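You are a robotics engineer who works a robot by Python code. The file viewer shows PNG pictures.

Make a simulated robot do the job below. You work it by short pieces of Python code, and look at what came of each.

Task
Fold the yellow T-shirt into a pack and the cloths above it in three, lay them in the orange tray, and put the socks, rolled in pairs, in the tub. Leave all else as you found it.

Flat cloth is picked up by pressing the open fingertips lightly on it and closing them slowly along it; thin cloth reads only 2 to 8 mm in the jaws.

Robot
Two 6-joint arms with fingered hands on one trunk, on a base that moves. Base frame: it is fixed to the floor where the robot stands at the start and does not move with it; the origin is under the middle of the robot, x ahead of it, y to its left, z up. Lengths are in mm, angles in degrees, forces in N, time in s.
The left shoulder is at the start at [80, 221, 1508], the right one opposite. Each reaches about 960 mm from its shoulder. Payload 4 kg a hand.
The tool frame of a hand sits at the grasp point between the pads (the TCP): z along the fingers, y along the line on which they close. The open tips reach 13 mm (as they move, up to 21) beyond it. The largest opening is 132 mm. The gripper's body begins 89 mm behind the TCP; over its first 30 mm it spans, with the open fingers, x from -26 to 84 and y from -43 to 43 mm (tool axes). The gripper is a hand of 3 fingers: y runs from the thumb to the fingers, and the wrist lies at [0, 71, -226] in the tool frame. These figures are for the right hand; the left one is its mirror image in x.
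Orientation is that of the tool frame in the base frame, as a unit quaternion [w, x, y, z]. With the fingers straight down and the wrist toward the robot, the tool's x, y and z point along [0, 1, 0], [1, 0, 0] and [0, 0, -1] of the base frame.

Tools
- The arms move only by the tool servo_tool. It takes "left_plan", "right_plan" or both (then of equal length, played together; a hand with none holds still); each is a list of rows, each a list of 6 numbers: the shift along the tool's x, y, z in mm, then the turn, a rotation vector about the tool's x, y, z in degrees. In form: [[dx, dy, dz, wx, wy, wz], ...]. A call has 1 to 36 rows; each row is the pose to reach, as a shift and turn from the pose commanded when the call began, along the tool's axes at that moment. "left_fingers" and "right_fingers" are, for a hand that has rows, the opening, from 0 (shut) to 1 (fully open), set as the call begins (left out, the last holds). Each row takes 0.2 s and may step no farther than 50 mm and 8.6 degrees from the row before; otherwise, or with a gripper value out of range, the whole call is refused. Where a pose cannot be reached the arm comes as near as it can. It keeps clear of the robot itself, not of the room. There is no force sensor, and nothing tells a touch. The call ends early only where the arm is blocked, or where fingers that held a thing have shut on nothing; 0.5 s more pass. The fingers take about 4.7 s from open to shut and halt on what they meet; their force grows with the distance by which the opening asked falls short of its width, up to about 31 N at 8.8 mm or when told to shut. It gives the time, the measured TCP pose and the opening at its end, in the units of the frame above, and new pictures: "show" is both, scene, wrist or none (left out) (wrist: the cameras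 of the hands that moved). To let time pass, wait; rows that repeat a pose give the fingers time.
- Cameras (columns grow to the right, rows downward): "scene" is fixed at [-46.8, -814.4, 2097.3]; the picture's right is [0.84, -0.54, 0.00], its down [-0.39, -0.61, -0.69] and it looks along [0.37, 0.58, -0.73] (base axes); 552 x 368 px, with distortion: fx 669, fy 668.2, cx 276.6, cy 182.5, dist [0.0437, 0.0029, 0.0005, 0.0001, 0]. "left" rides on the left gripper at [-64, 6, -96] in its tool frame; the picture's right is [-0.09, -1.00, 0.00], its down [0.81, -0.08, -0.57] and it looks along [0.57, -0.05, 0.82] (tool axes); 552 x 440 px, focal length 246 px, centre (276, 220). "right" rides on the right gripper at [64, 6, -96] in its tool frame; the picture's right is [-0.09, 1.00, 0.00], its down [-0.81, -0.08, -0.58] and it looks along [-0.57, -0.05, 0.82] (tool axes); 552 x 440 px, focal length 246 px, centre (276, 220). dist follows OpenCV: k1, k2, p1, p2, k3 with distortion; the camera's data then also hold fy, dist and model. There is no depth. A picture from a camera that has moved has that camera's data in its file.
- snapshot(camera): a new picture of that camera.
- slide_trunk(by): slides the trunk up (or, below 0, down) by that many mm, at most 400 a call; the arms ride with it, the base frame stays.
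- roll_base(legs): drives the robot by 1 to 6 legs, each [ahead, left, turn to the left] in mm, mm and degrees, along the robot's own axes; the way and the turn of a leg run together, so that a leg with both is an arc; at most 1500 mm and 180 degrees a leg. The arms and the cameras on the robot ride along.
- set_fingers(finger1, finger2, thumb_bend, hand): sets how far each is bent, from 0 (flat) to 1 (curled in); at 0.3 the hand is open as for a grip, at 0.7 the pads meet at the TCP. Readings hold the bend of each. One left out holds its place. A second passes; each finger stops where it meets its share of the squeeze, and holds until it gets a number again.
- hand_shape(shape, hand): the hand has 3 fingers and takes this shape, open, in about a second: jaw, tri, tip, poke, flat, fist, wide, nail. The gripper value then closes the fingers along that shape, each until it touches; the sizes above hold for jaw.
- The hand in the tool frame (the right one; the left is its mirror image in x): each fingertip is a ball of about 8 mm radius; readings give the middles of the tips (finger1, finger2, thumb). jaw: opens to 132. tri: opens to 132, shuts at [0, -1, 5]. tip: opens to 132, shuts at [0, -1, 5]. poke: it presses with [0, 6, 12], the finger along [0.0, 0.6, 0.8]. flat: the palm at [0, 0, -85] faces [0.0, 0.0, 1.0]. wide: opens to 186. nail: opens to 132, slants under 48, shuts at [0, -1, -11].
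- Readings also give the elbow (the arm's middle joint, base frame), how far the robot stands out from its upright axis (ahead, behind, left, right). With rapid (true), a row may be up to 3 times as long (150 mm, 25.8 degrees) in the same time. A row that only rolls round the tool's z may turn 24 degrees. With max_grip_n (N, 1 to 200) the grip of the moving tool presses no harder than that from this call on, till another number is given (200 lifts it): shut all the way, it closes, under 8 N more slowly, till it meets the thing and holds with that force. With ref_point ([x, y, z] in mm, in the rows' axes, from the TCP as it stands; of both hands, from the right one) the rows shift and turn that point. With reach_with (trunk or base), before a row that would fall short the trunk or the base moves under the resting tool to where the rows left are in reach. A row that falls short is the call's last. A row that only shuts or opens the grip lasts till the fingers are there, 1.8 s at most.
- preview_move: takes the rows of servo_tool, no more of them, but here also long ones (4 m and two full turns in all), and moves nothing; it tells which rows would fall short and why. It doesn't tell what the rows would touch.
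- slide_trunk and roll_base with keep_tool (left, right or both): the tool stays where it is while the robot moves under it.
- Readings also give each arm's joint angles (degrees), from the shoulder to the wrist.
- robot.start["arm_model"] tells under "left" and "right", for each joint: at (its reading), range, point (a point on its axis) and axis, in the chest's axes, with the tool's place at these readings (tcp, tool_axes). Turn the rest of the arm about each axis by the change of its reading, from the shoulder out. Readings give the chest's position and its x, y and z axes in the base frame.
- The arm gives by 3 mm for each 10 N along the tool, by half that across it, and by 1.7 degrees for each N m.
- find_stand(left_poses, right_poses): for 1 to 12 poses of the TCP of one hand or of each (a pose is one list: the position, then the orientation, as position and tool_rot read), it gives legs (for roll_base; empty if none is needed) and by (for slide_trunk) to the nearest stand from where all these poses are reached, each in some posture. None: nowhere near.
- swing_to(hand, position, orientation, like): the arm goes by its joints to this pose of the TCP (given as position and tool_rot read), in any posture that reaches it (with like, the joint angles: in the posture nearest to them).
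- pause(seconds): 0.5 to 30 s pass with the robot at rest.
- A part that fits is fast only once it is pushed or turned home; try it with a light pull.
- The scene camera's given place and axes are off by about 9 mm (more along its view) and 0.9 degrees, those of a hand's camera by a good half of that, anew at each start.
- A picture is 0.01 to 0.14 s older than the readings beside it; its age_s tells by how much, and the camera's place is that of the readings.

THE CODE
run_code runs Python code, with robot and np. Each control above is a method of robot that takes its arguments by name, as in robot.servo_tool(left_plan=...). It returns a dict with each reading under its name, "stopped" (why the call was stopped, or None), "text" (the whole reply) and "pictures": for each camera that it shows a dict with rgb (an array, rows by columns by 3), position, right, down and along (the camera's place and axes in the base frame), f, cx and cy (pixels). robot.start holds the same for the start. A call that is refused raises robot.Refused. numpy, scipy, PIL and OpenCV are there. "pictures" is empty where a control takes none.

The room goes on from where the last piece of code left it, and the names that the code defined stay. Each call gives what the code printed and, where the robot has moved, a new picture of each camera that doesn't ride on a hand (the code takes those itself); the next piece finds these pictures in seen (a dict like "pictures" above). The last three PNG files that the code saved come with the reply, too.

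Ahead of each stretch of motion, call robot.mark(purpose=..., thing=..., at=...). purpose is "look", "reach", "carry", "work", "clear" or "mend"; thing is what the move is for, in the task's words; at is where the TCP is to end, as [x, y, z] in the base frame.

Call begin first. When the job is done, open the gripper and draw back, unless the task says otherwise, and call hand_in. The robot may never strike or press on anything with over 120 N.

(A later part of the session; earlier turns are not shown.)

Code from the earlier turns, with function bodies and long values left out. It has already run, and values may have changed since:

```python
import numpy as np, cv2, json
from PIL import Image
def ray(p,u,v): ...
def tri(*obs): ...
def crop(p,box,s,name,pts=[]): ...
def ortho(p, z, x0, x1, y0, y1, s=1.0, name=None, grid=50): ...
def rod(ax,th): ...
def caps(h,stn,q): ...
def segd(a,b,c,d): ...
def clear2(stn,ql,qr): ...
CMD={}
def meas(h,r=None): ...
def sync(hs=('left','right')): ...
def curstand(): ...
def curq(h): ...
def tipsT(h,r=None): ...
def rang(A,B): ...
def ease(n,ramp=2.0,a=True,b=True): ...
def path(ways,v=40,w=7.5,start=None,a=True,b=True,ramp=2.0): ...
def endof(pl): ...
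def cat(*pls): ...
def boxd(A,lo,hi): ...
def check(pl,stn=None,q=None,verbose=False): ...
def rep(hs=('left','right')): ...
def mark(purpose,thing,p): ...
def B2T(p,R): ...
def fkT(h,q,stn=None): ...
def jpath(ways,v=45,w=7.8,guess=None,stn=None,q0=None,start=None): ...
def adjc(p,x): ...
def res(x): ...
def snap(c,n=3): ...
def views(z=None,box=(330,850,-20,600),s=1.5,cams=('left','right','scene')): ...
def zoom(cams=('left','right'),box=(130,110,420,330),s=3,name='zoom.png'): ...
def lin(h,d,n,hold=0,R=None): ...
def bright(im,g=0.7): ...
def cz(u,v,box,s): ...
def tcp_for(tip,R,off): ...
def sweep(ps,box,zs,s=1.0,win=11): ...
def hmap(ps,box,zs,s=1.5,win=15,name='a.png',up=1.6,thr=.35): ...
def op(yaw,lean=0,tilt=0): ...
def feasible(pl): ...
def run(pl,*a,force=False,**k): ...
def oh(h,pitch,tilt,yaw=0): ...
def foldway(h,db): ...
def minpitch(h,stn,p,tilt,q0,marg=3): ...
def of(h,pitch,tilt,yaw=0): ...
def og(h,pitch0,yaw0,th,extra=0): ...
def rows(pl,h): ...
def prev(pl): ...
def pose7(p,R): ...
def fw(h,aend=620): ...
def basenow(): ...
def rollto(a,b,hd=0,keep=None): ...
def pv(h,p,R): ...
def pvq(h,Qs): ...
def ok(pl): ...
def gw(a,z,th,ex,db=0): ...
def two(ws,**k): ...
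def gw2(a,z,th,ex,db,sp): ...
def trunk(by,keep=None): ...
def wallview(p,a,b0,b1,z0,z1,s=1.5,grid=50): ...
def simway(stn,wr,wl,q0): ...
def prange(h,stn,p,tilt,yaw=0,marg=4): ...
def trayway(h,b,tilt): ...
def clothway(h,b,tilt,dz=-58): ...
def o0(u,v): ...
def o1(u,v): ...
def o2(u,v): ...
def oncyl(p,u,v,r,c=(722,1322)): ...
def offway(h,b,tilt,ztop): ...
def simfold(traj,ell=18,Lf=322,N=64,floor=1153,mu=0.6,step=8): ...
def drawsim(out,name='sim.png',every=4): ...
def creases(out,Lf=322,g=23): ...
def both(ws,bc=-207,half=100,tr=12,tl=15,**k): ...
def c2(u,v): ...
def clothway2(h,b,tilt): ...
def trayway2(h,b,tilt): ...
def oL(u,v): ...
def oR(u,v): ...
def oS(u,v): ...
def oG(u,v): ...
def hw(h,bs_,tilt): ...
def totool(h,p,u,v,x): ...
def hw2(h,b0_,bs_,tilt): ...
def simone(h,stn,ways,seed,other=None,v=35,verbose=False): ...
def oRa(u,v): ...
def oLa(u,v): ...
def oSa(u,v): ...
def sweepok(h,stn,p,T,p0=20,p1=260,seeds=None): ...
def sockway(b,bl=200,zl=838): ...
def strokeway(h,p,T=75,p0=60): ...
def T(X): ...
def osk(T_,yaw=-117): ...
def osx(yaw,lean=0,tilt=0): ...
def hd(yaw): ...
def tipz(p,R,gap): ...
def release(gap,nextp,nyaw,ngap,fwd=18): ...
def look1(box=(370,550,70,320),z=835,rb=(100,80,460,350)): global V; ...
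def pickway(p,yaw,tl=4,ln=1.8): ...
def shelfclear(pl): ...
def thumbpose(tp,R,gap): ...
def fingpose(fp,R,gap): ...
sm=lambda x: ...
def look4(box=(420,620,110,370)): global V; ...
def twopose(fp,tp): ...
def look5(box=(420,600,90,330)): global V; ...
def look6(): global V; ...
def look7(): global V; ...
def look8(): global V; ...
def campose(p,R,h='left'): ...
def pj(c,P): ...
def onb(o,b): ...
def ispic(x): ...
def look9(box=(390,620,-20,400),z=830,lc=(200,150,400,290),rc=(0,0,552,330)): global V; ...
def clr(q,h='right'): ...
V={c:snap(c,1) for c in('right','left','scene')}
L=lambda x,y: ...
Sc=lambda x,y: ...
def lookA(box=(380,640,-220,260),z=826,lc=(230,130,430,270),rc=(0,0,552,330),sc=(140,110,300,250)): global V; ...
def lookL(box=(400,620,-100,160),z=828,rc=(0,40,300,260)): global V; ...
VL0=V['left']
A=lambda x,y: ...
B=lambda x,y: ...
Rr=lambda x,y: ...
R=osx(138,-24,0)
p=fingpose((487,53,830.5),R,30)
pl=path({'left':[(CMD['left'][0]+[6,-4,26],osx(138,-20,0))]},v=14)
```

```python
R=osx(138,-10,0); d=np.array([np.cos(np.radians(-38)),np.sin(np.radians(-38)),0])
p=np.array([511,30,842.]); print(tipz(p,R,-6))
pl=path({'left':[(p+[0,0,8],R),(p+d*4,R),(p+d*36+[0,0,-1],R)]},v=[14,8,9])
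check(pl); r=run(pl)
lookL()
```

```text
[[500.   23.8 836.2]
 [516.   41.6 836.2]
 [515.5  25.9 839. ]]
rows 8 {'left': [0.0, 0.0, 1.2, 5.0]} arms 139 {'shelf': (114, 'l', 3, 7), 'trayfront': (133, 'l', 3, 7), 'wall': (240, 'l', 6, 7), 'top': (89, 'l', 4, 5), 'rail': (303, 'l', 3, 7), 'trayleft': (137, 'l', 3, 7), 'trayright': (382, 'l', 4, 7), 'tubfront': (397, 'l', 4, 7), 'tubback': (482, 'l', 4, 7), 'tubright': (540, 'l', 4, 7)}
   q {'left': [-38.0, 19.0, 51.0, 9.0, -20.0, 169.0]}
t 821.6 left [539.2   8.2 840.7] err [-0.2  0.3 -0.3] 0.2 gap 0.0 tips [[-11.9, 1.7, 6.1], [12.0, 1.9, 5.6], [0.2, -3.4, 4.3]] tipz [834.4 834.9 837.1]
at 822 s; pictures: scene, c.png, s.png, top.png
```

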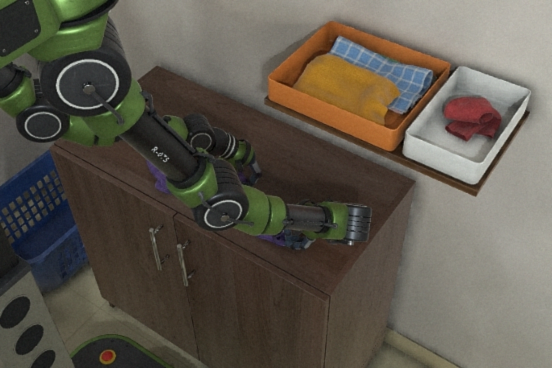

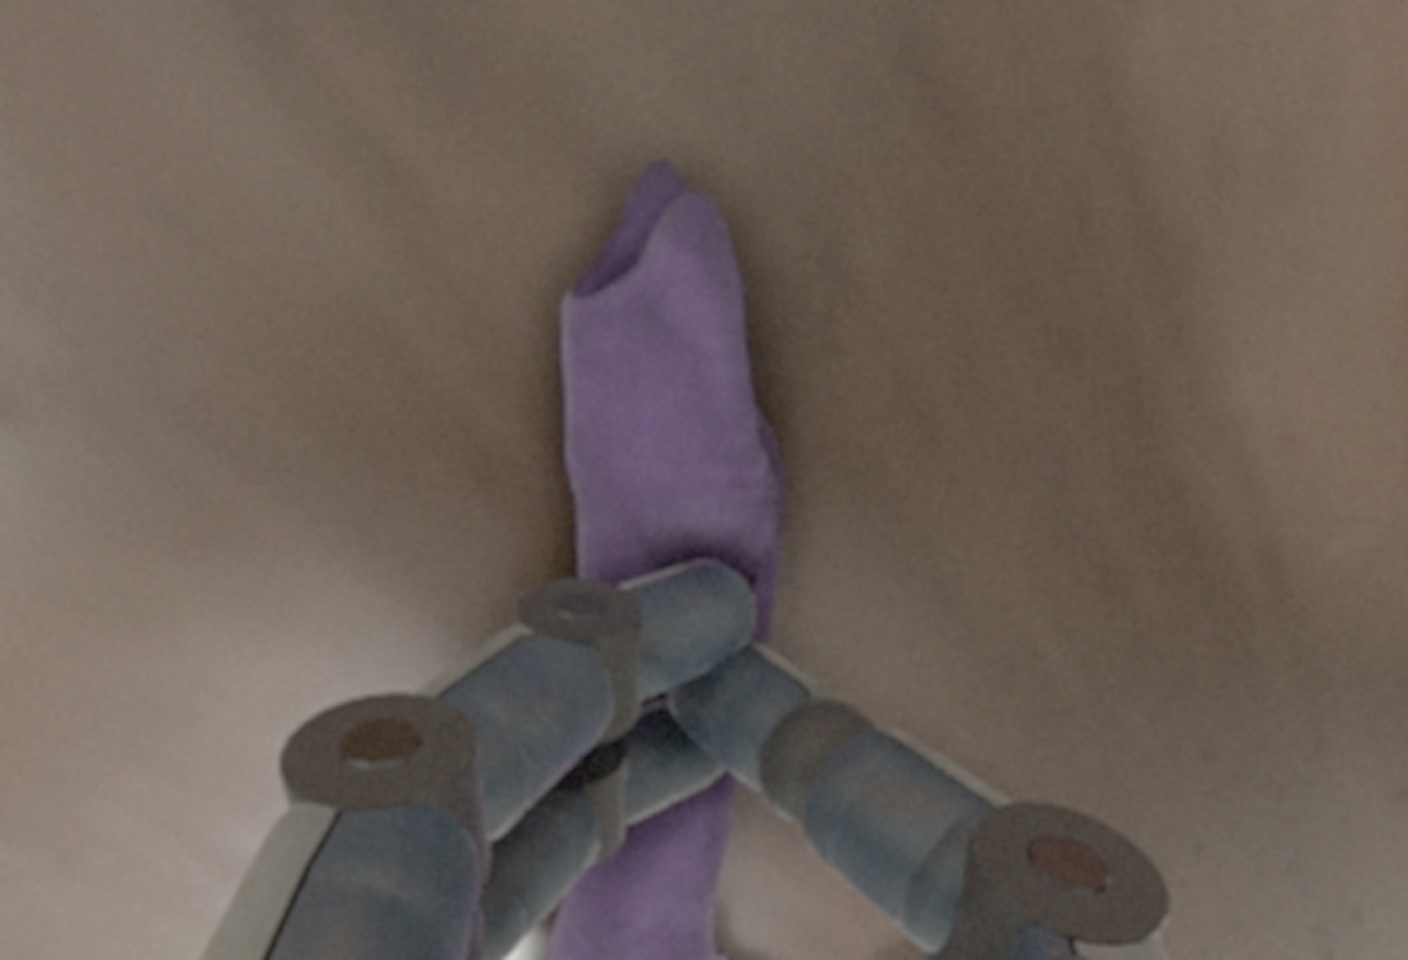

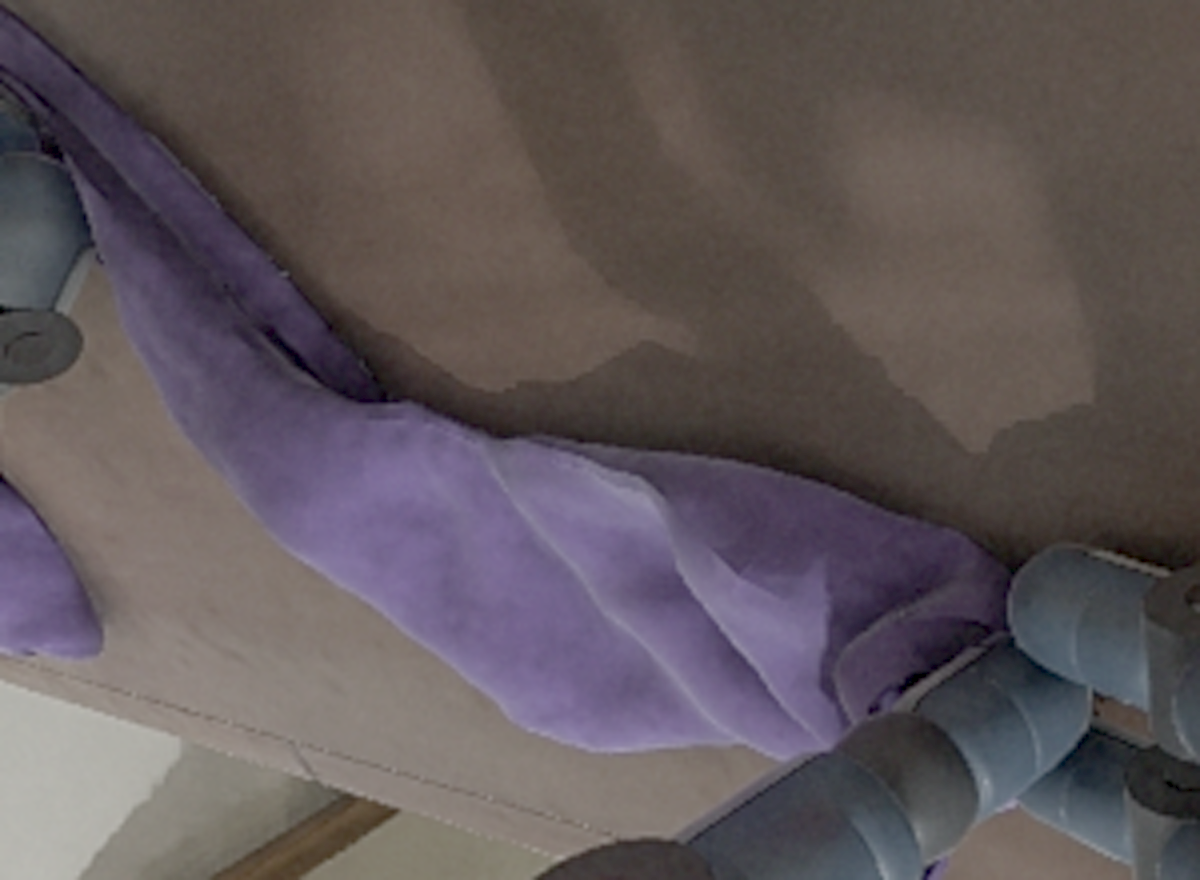

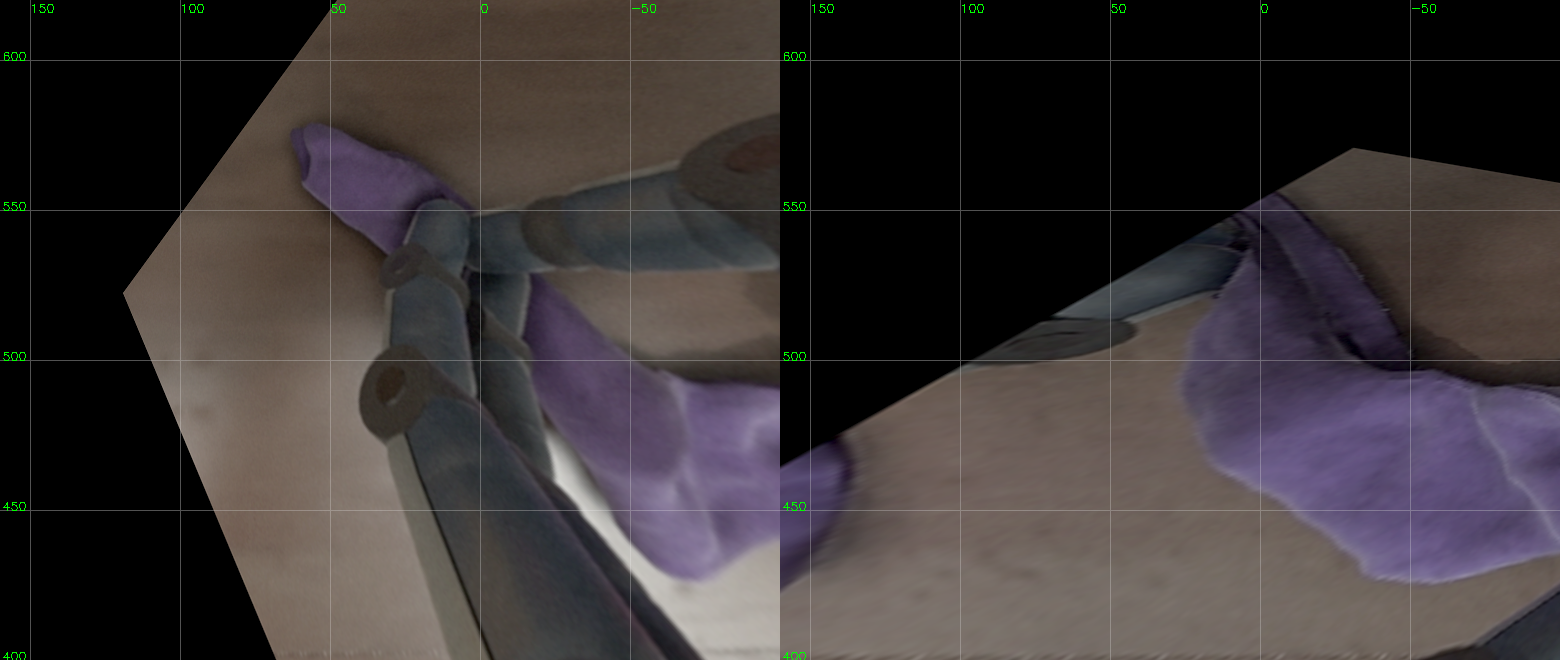

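```python
mark('mend','purple socks',(455,185,915))
pl=path({'left':[((535,14,872),osx(134,-8,0)),((500,90,930),osx(112,-4,0)),((456,180,922),osx(88,0,0))]},v=[16,34,32],w=8)
check(pl)
if ok(pl): r=run(pl,fl=72/132,max_grip_n=200)
lookL(box=(390,620,-100,370),z=830)
Image.fromarray(bright(ortho(V['left'],830,390,620,-100,370,3))).save('top.png')
Image.fromarray(bright(V['left']['rgb'][:330],.55)).resize((1518,908),Image.LANCZOS).save('c.png')
```

```text
rows 10 {'left': [0.0, 0.0, 2.9, 11.0]} arms 139 {'shelf': (97, 'l', 4, 3), 'trayfront': (117, 'l', 3, 2), 'wall': (238, 'l', 6, 2), 'top': (95, 'l', 4, 0), 'rail': (237, 'l', 3, 5), 'trayleft': (121, 'l', 3, 2), 'trayright': (372, 'l', 4, 2), 'tubfront': (388, 'l', 4, 2), 'tubback': (475, 'l', 4, 2), 'tubright': (534, 'l', 4, 2)}
   q {'left': [-18.0, 1.0, 92.0, 39.0, -82.0, 104.0]}
t 824.2 left [456.  180.2 922.6] err [0.  0.2 0.6] 0.3 gap 71.7 tips [[-11.6, 44.1, 6.2], [12.6, 43.9, 6.1], [-0.3, -45.7, 4.1]] tipz [916.7 916.7 918.2]
at 824 s; pictures: scene, s.png, top.png, c.png
```

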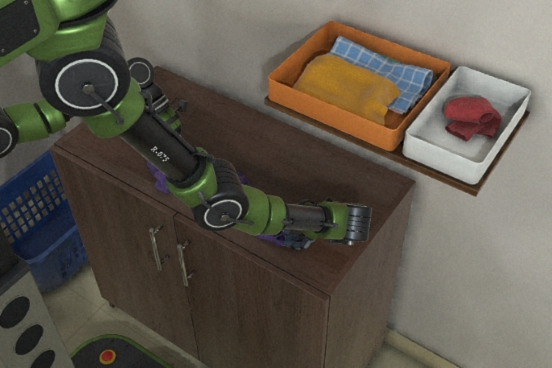

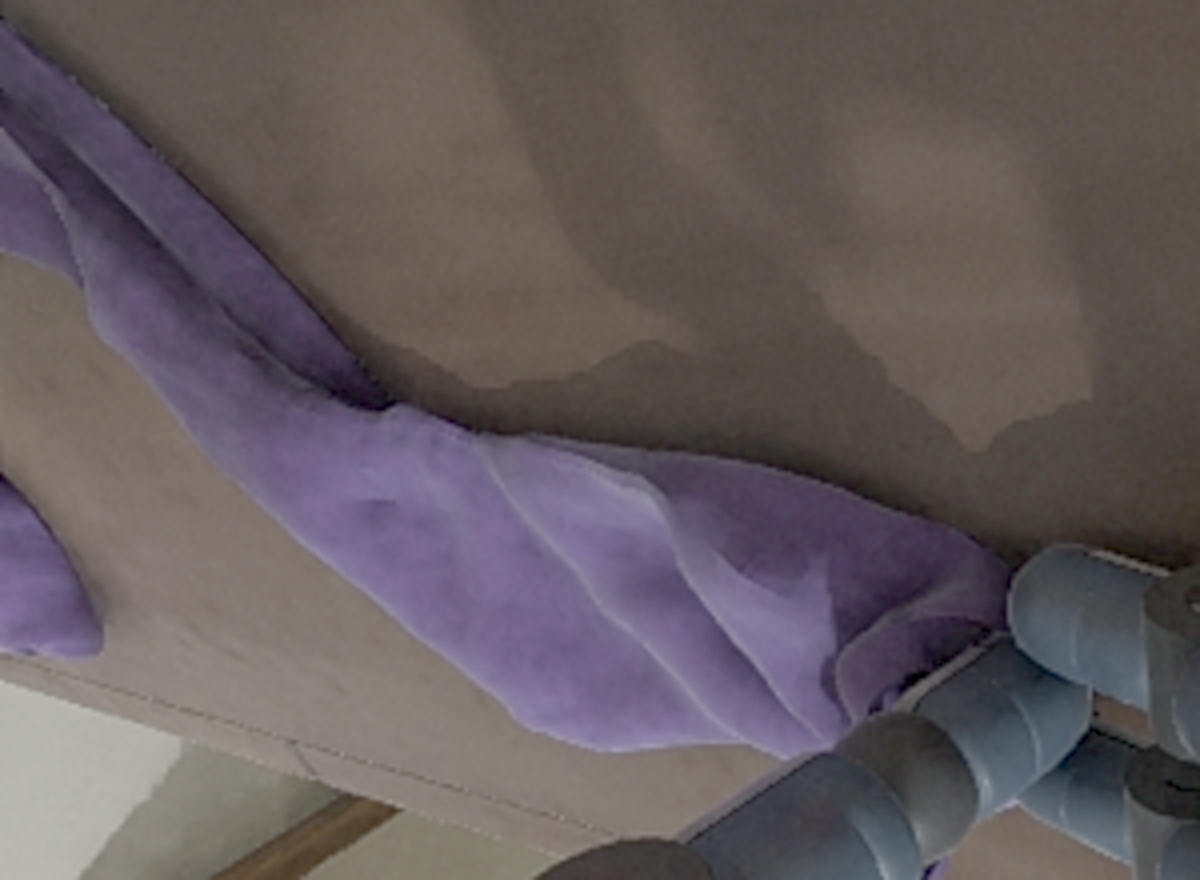

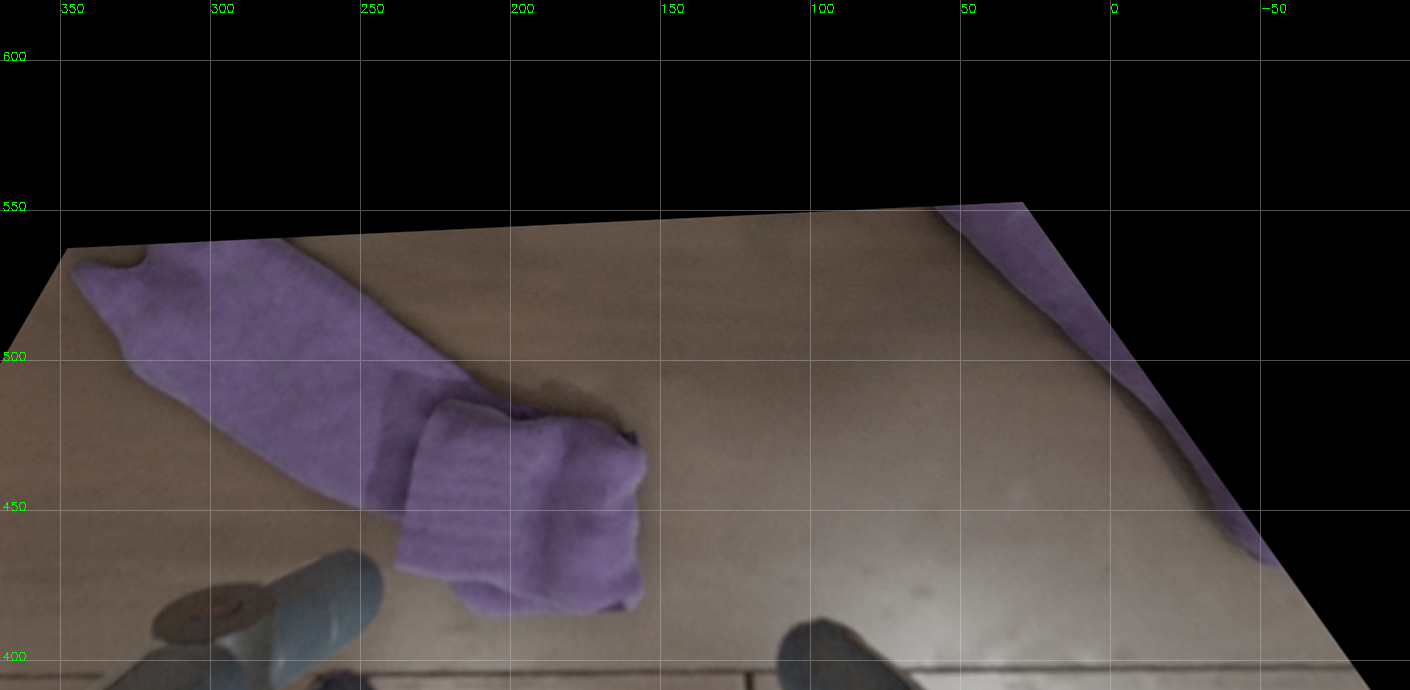

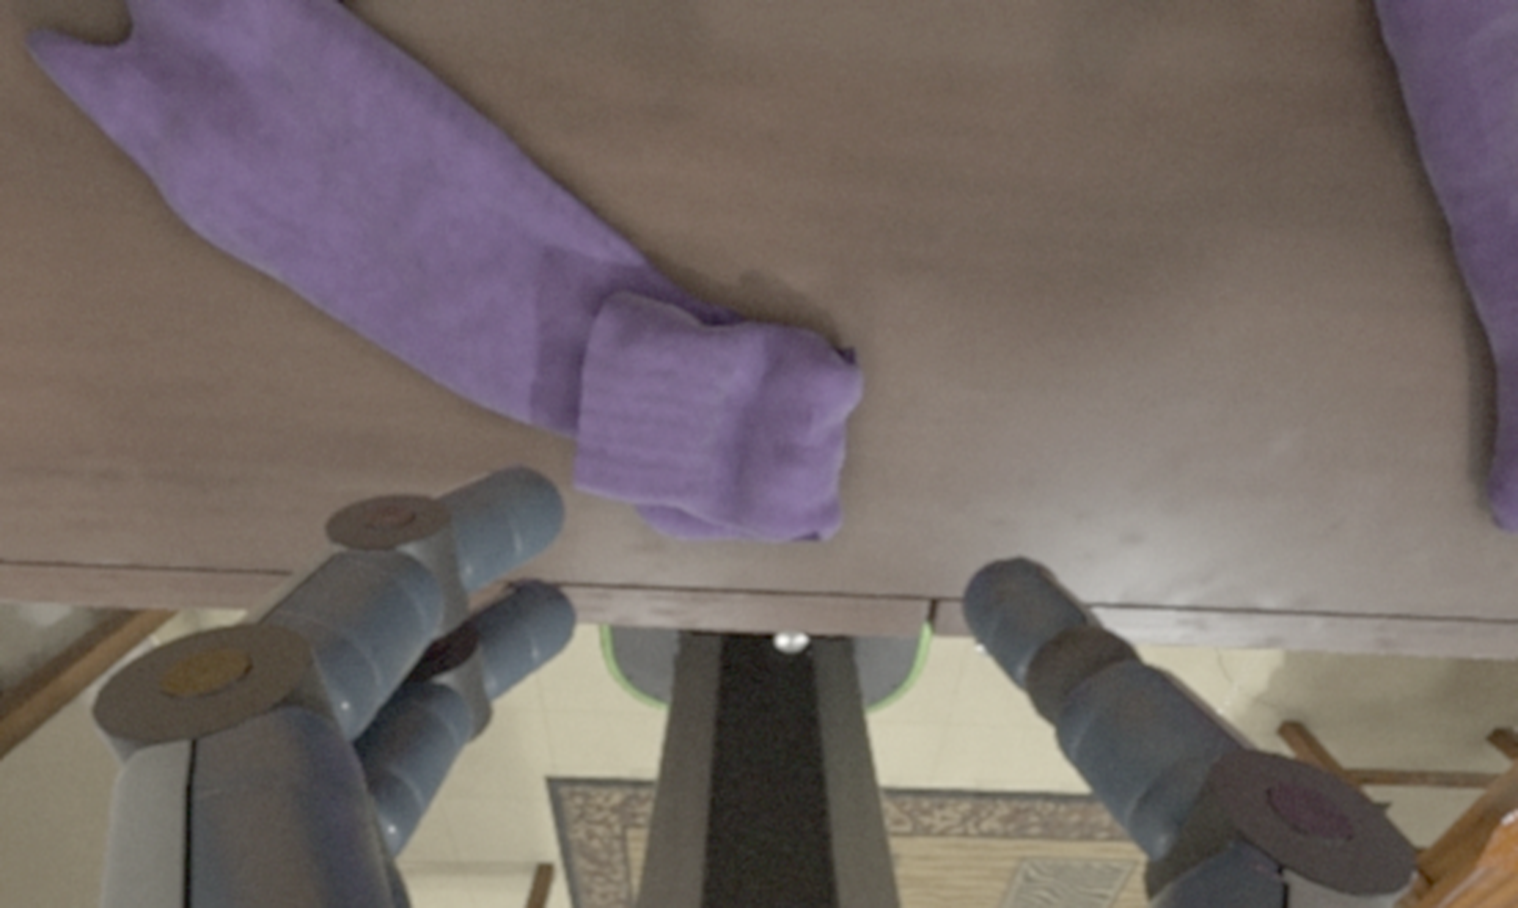

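```python
p,R,g=twopose((463,243,835.5),(456,194,838.5)); print(p,g,tipz(p,R,g))
mark('mend','purple socks',p)
pl=path({'left':[(p+[0,0,24],R),(p,R)]},v=[18,11])
check(pl); r=run(pl,fl=g/132)
r=run({'left':lin('left',[-0.3,-2,0],6,1)},fl=0,max_grip_n=12)
pl=path({'left':[(CMD['left'][0]+[-1,-14,38],osx(84,2,0))]},v=16)
r=run(pl)
lookL(box=(390,620,60,370),z=830)
```

```text
[459.5 218.8 841.6] 33.28830507286975 [[451.1 244.7 835.5]
 [474.9 241.3 835.5]
 [456.  193.8 838.7]]
rows 8 {'left': [0.0, 0.0, 31.4, 4.9]} arms 308 {'shelf': (220, 'l', 4, 0), 'trayfront': (238, 'l', 4, 0), 'wall': (280, 'l', 6, 7), 'top': (91, 'l', 4, 7), 'rail': (246, 'l', 3, 0), 'trayleft': (240, 'l', 4, 0), 'trayright': (520, 'l', 4, 0), 'tubfront': (536, 'l', 4, 0), 'tubback': (629, 'l', 6, 0), 'tubright': (687, 'l', 4, 0)}
   q {'left': [-11.0, 4.0, 74.0, 43.0, -79.0, 83.0]}
t 826.3 left [459.7 219.5 842. ] err [0.1 0.6 0.4] 0.3 gap 32.3 tips [[-11.6, 23.3, 5.2], [12.3, 24.8, 5.2], [0.0, -24.9, 3.3]] tipz [835.8 835.8 839.7]
t 829.4 left [459.5 217.8 842. ] err [0.3 0.9 0.4] 0.3 gap 0.0 tips [[-11.7, 5.7, 6.7], [12.3, 5.9, 5.8], [0.1, -6.6, 6.1]] tipz [835.  836.  836.2]
t 830.8 left [458.1 203.  879.5] err [-0.1  0.2 -0.1] 0.4 gap 0.0 tips [[-11.7, 5.7, 6.7], [12.3, 5.9, 5.8], [0.1, -6.6, 6.1]] tipz [873.  873.9 873.2]
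at 832 s; pictures: scene, c.png, s.png, top.png
```

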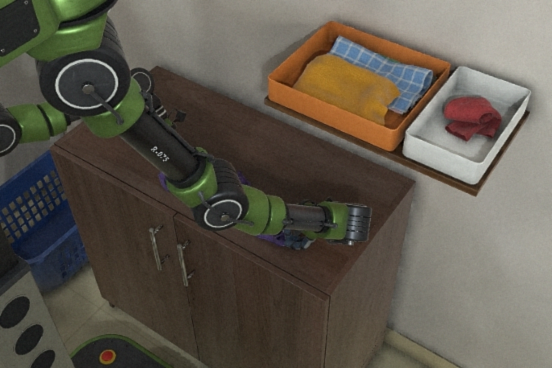

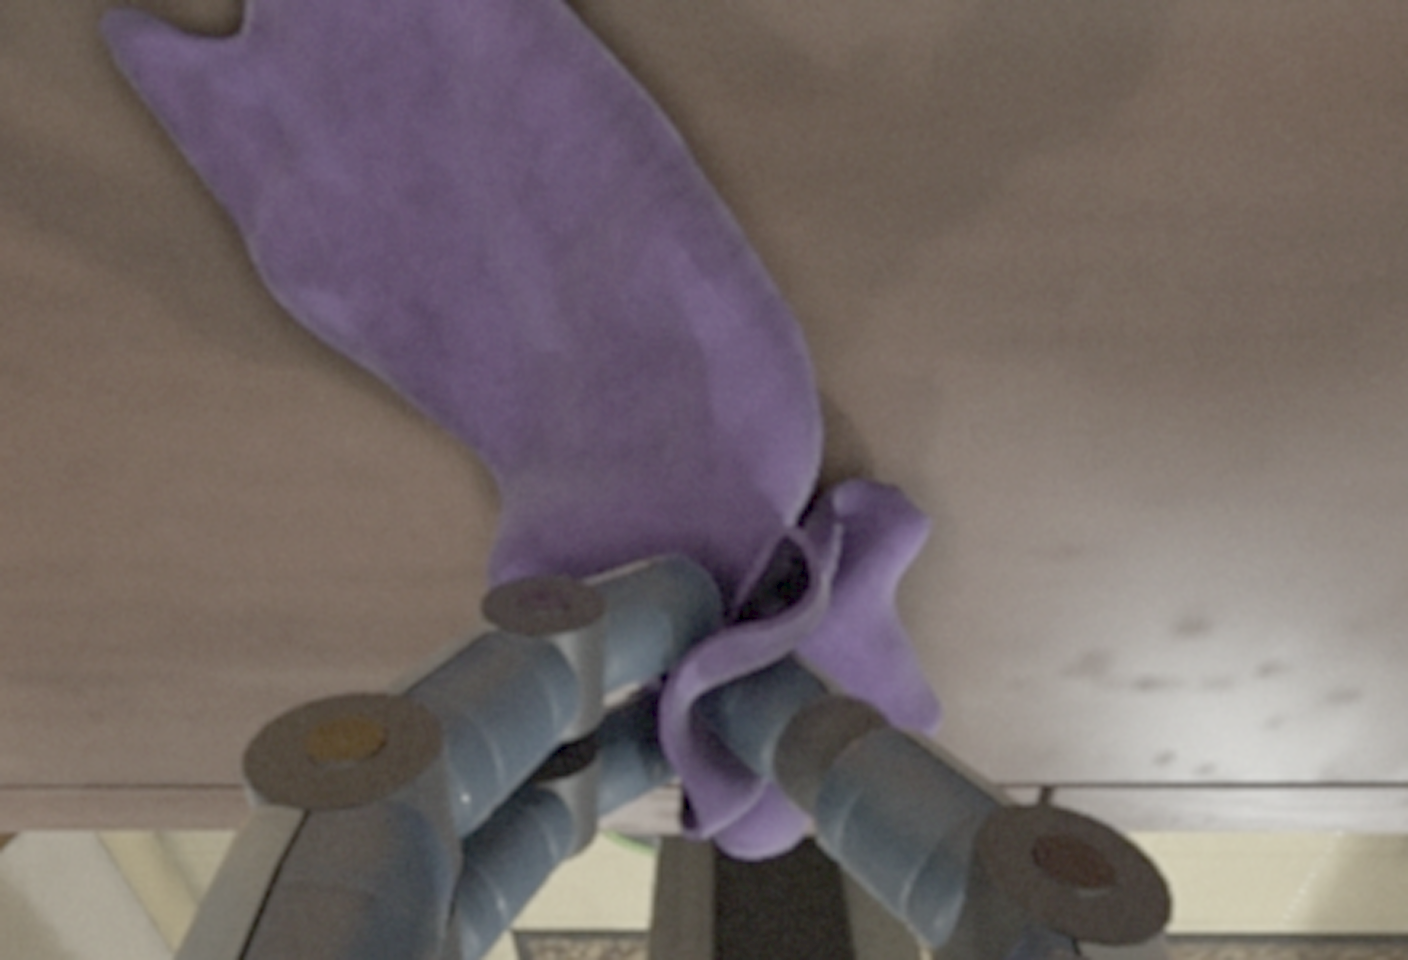

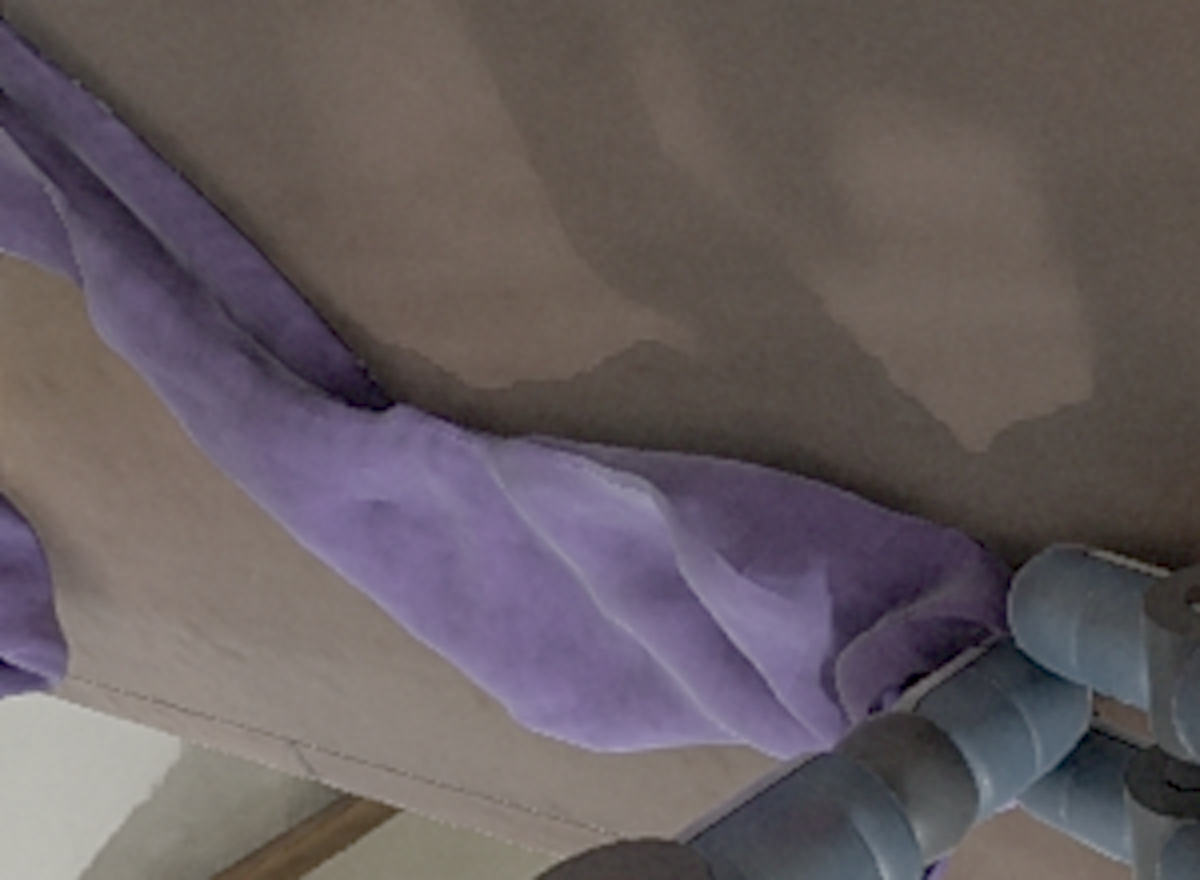

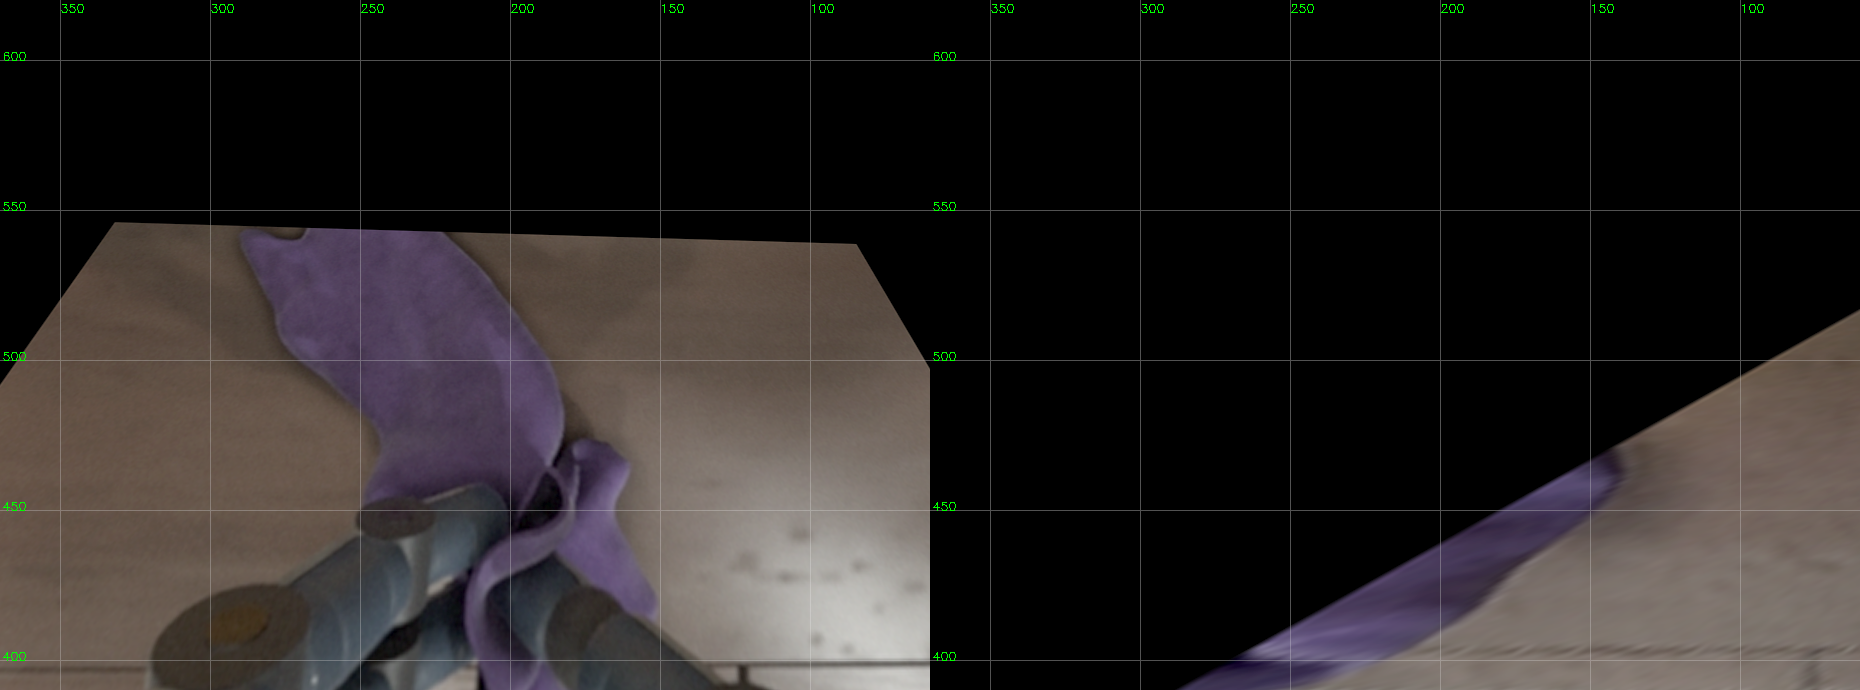

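```python
pl=path({'left':[((459,207,843),osx(82,2,0))]},v=14)
r=run(pl)
r=run({'left':lin('left',[2,9,-1],7,0)},fl=38/132,max_grip_n=200)
r=run({'left':lin('left',[0,0,9],2,0)})
lookL(box=(390,620,60,370),z=830)
```

```text
t 837.0 left [458.7 207.  843.6] err [-0.3  0.   0.6] 0.2 gap 0.0 tips [[-11.7, 5.7, 6.7], [12.3, 5.9, 5.8], [0.1, -6.6, 6.1]] tipz [837.1 838.  837.3]
t 838.7 left [460.5 215.5 841.8] err [-0.5 -0.5 -0.2] 0.3 gap 39.0 tips [[-12.3, 26.6, 5.1], [12.1, 26.7, 5.3], [-0.3, -28.1, 4.1]] tipz [837.5 837.4 836.8]
t 839.8 left [460.5 215.6 850.8] err [-0.5 -0.4 -0.2] 0.2 gap 39.0 tips [[-12.3, 26.6, 5.1], [12.1, 26.7, 5.3], [-0.3, -28.1, 4.1]] tipz [846.6 846.5 845.7]
at 840 s; pictures: scene, c.png, s.png, top.png
```

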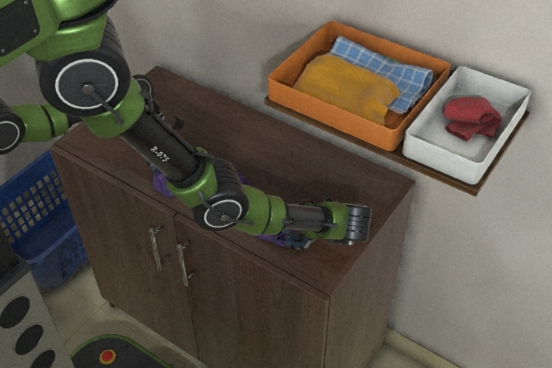

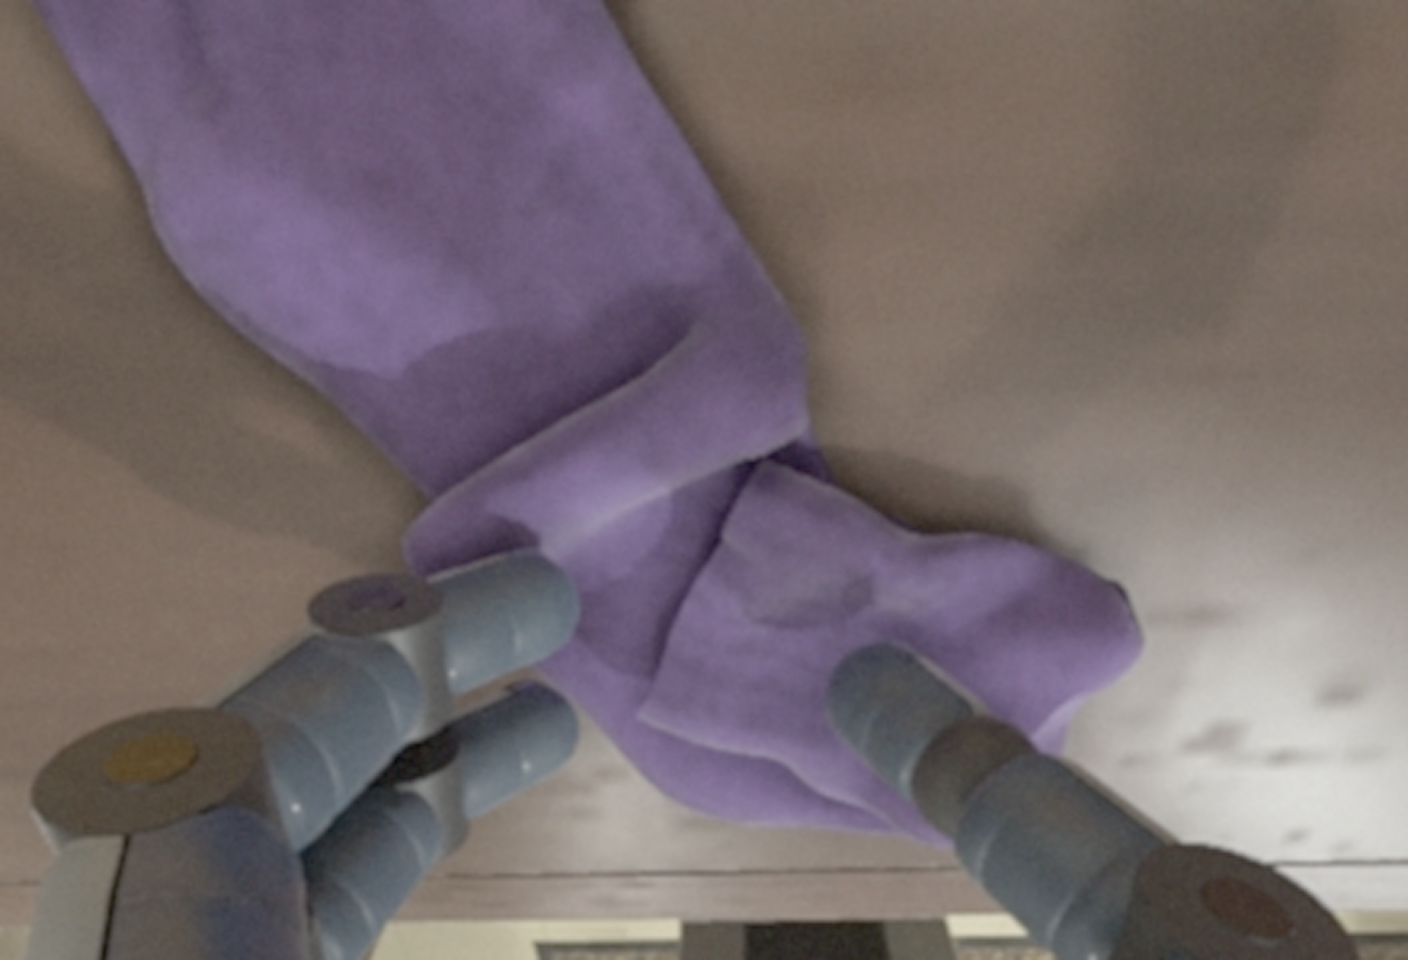

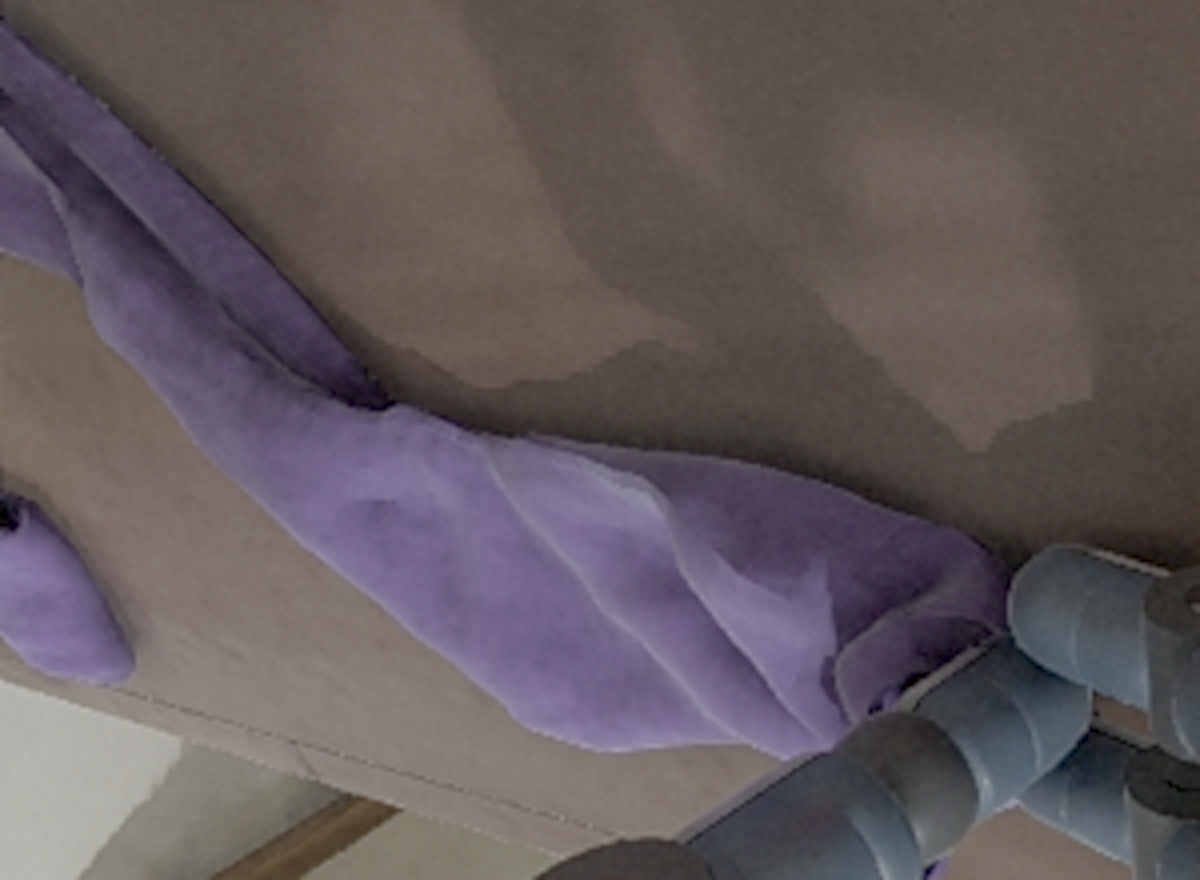

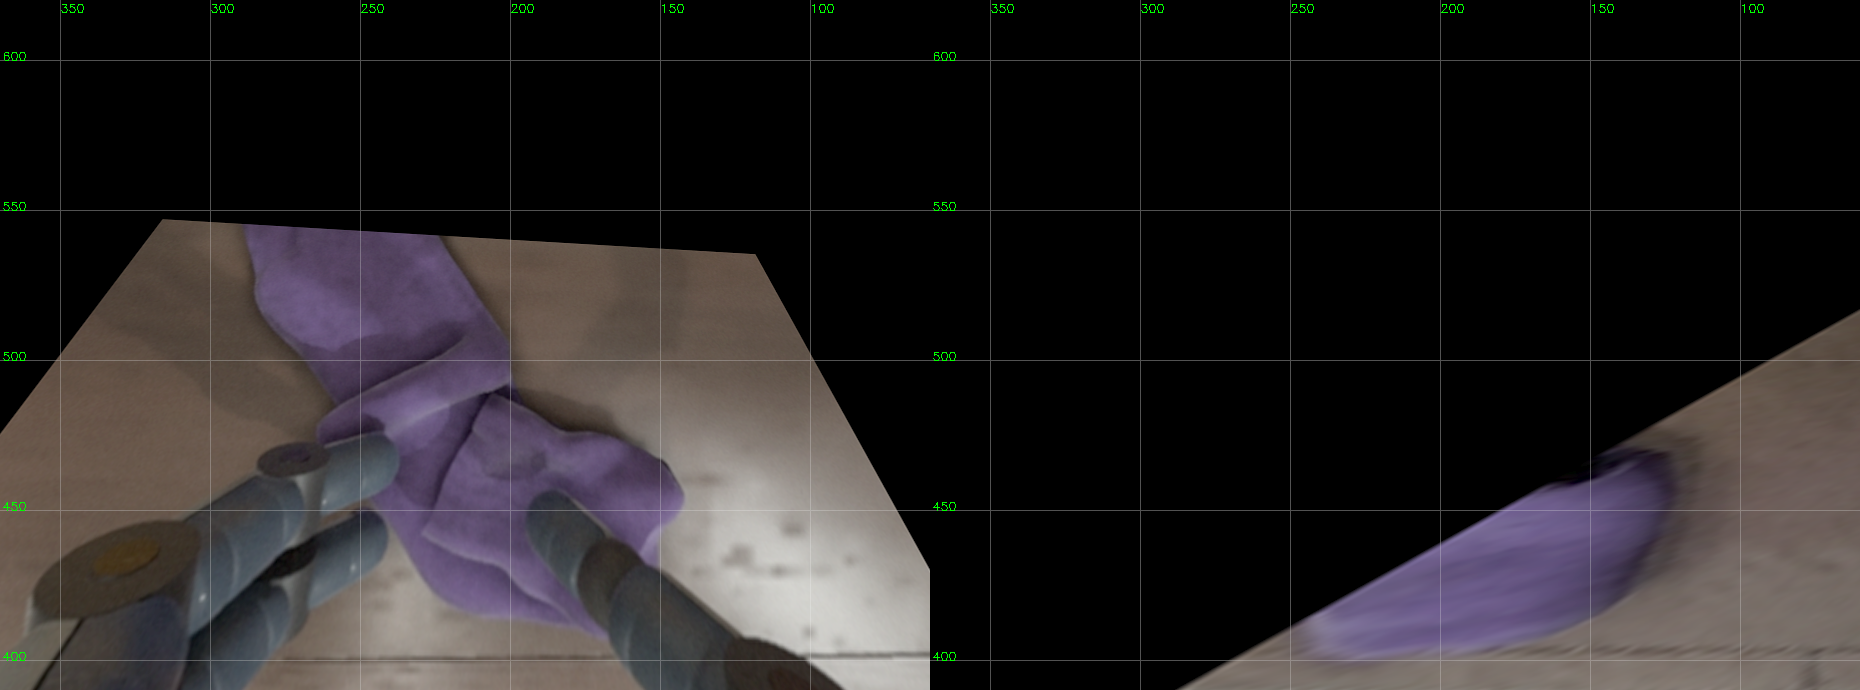

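```python
p,R,g=twopose((464,211,838.8),(446,174,839.5)); print(p,g,tipz(p,R,g))
pl=path({'left':[(p+[0,0,16],R),(p,R)]},v=[10,8])
check(pl); r=run(pl,fl=g/132)
r=run({'left':lin('left',[1.5,3,0],5,1)},fl=0,max_grip_n=12)
pl=path({'left':[(CMD['left'][0]+[-3,-12,30],osx(70,2,0))]},v=16)
r=run(pl)
lookL(box=(390,620,60,370),z=830)
```

```text
[455.1 192.6 843.8] 24.85203518661015 [[453.2 216.2 838.8]
 [474.8 205.8 838.8]
 [445.9 173.8 839.7]]
rows 6 {'left': [0.0, 0.0, 25.8, 5.3]} arms 307 {'shelf': (241, 'l', 3, 3), 'trayfront': (253, 'l', 3, 2), 'wall': (281, 'l', 6, 0), 'top': (94, 'l', 4, 5), 'rail': (257, 'l', 3, 2), 'trayleft': (255, 'l', 3, 3), 'trayright': (541, 'l', 4, 2), 'tubfront': (556, 'l', 4, 2), 'tubback': (628, 'l', 6, 2), 'tubright': (704, 'l', 4, 2)}
   q {'left': [-16.0, 7.0, 71.0, 39.0, -87.0, 75.0]}
t 841.4 left [454.9 192.3 843.7] err [-0.2 -0.3 -0.1] 0.1 gap 23.7 tips [[-12.2, 20.0, 6.3], [11.3, 19.8, 5.6], [-0.4, -20.7, 3.9]] tipz [837.5 838.2 839.7]
t 844.5 left [456.1 195.3 843.6] err [-0.4 -0.4 -0.2] 0.2 gap 0.0 tips [[-12.2, 1.9, 5.8], [11.8, 2.4, 4.1], [0.3, -3.0, 4.0]] tipz [837.8 839.6 839.6]
t 845.8 left [453.  183.5 873.1] err [-0.6 -0.2 -0.7] 0.1 gap 0.0 tips [[-12.0, 3.9, 5.6], [11.4, 3.6, 6.9], [-0.5, -4.8, 3.7]] tipz [867.6 866.3 869.2]
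at 847 s; pictures: scene, c.png, s.png, top.png
```

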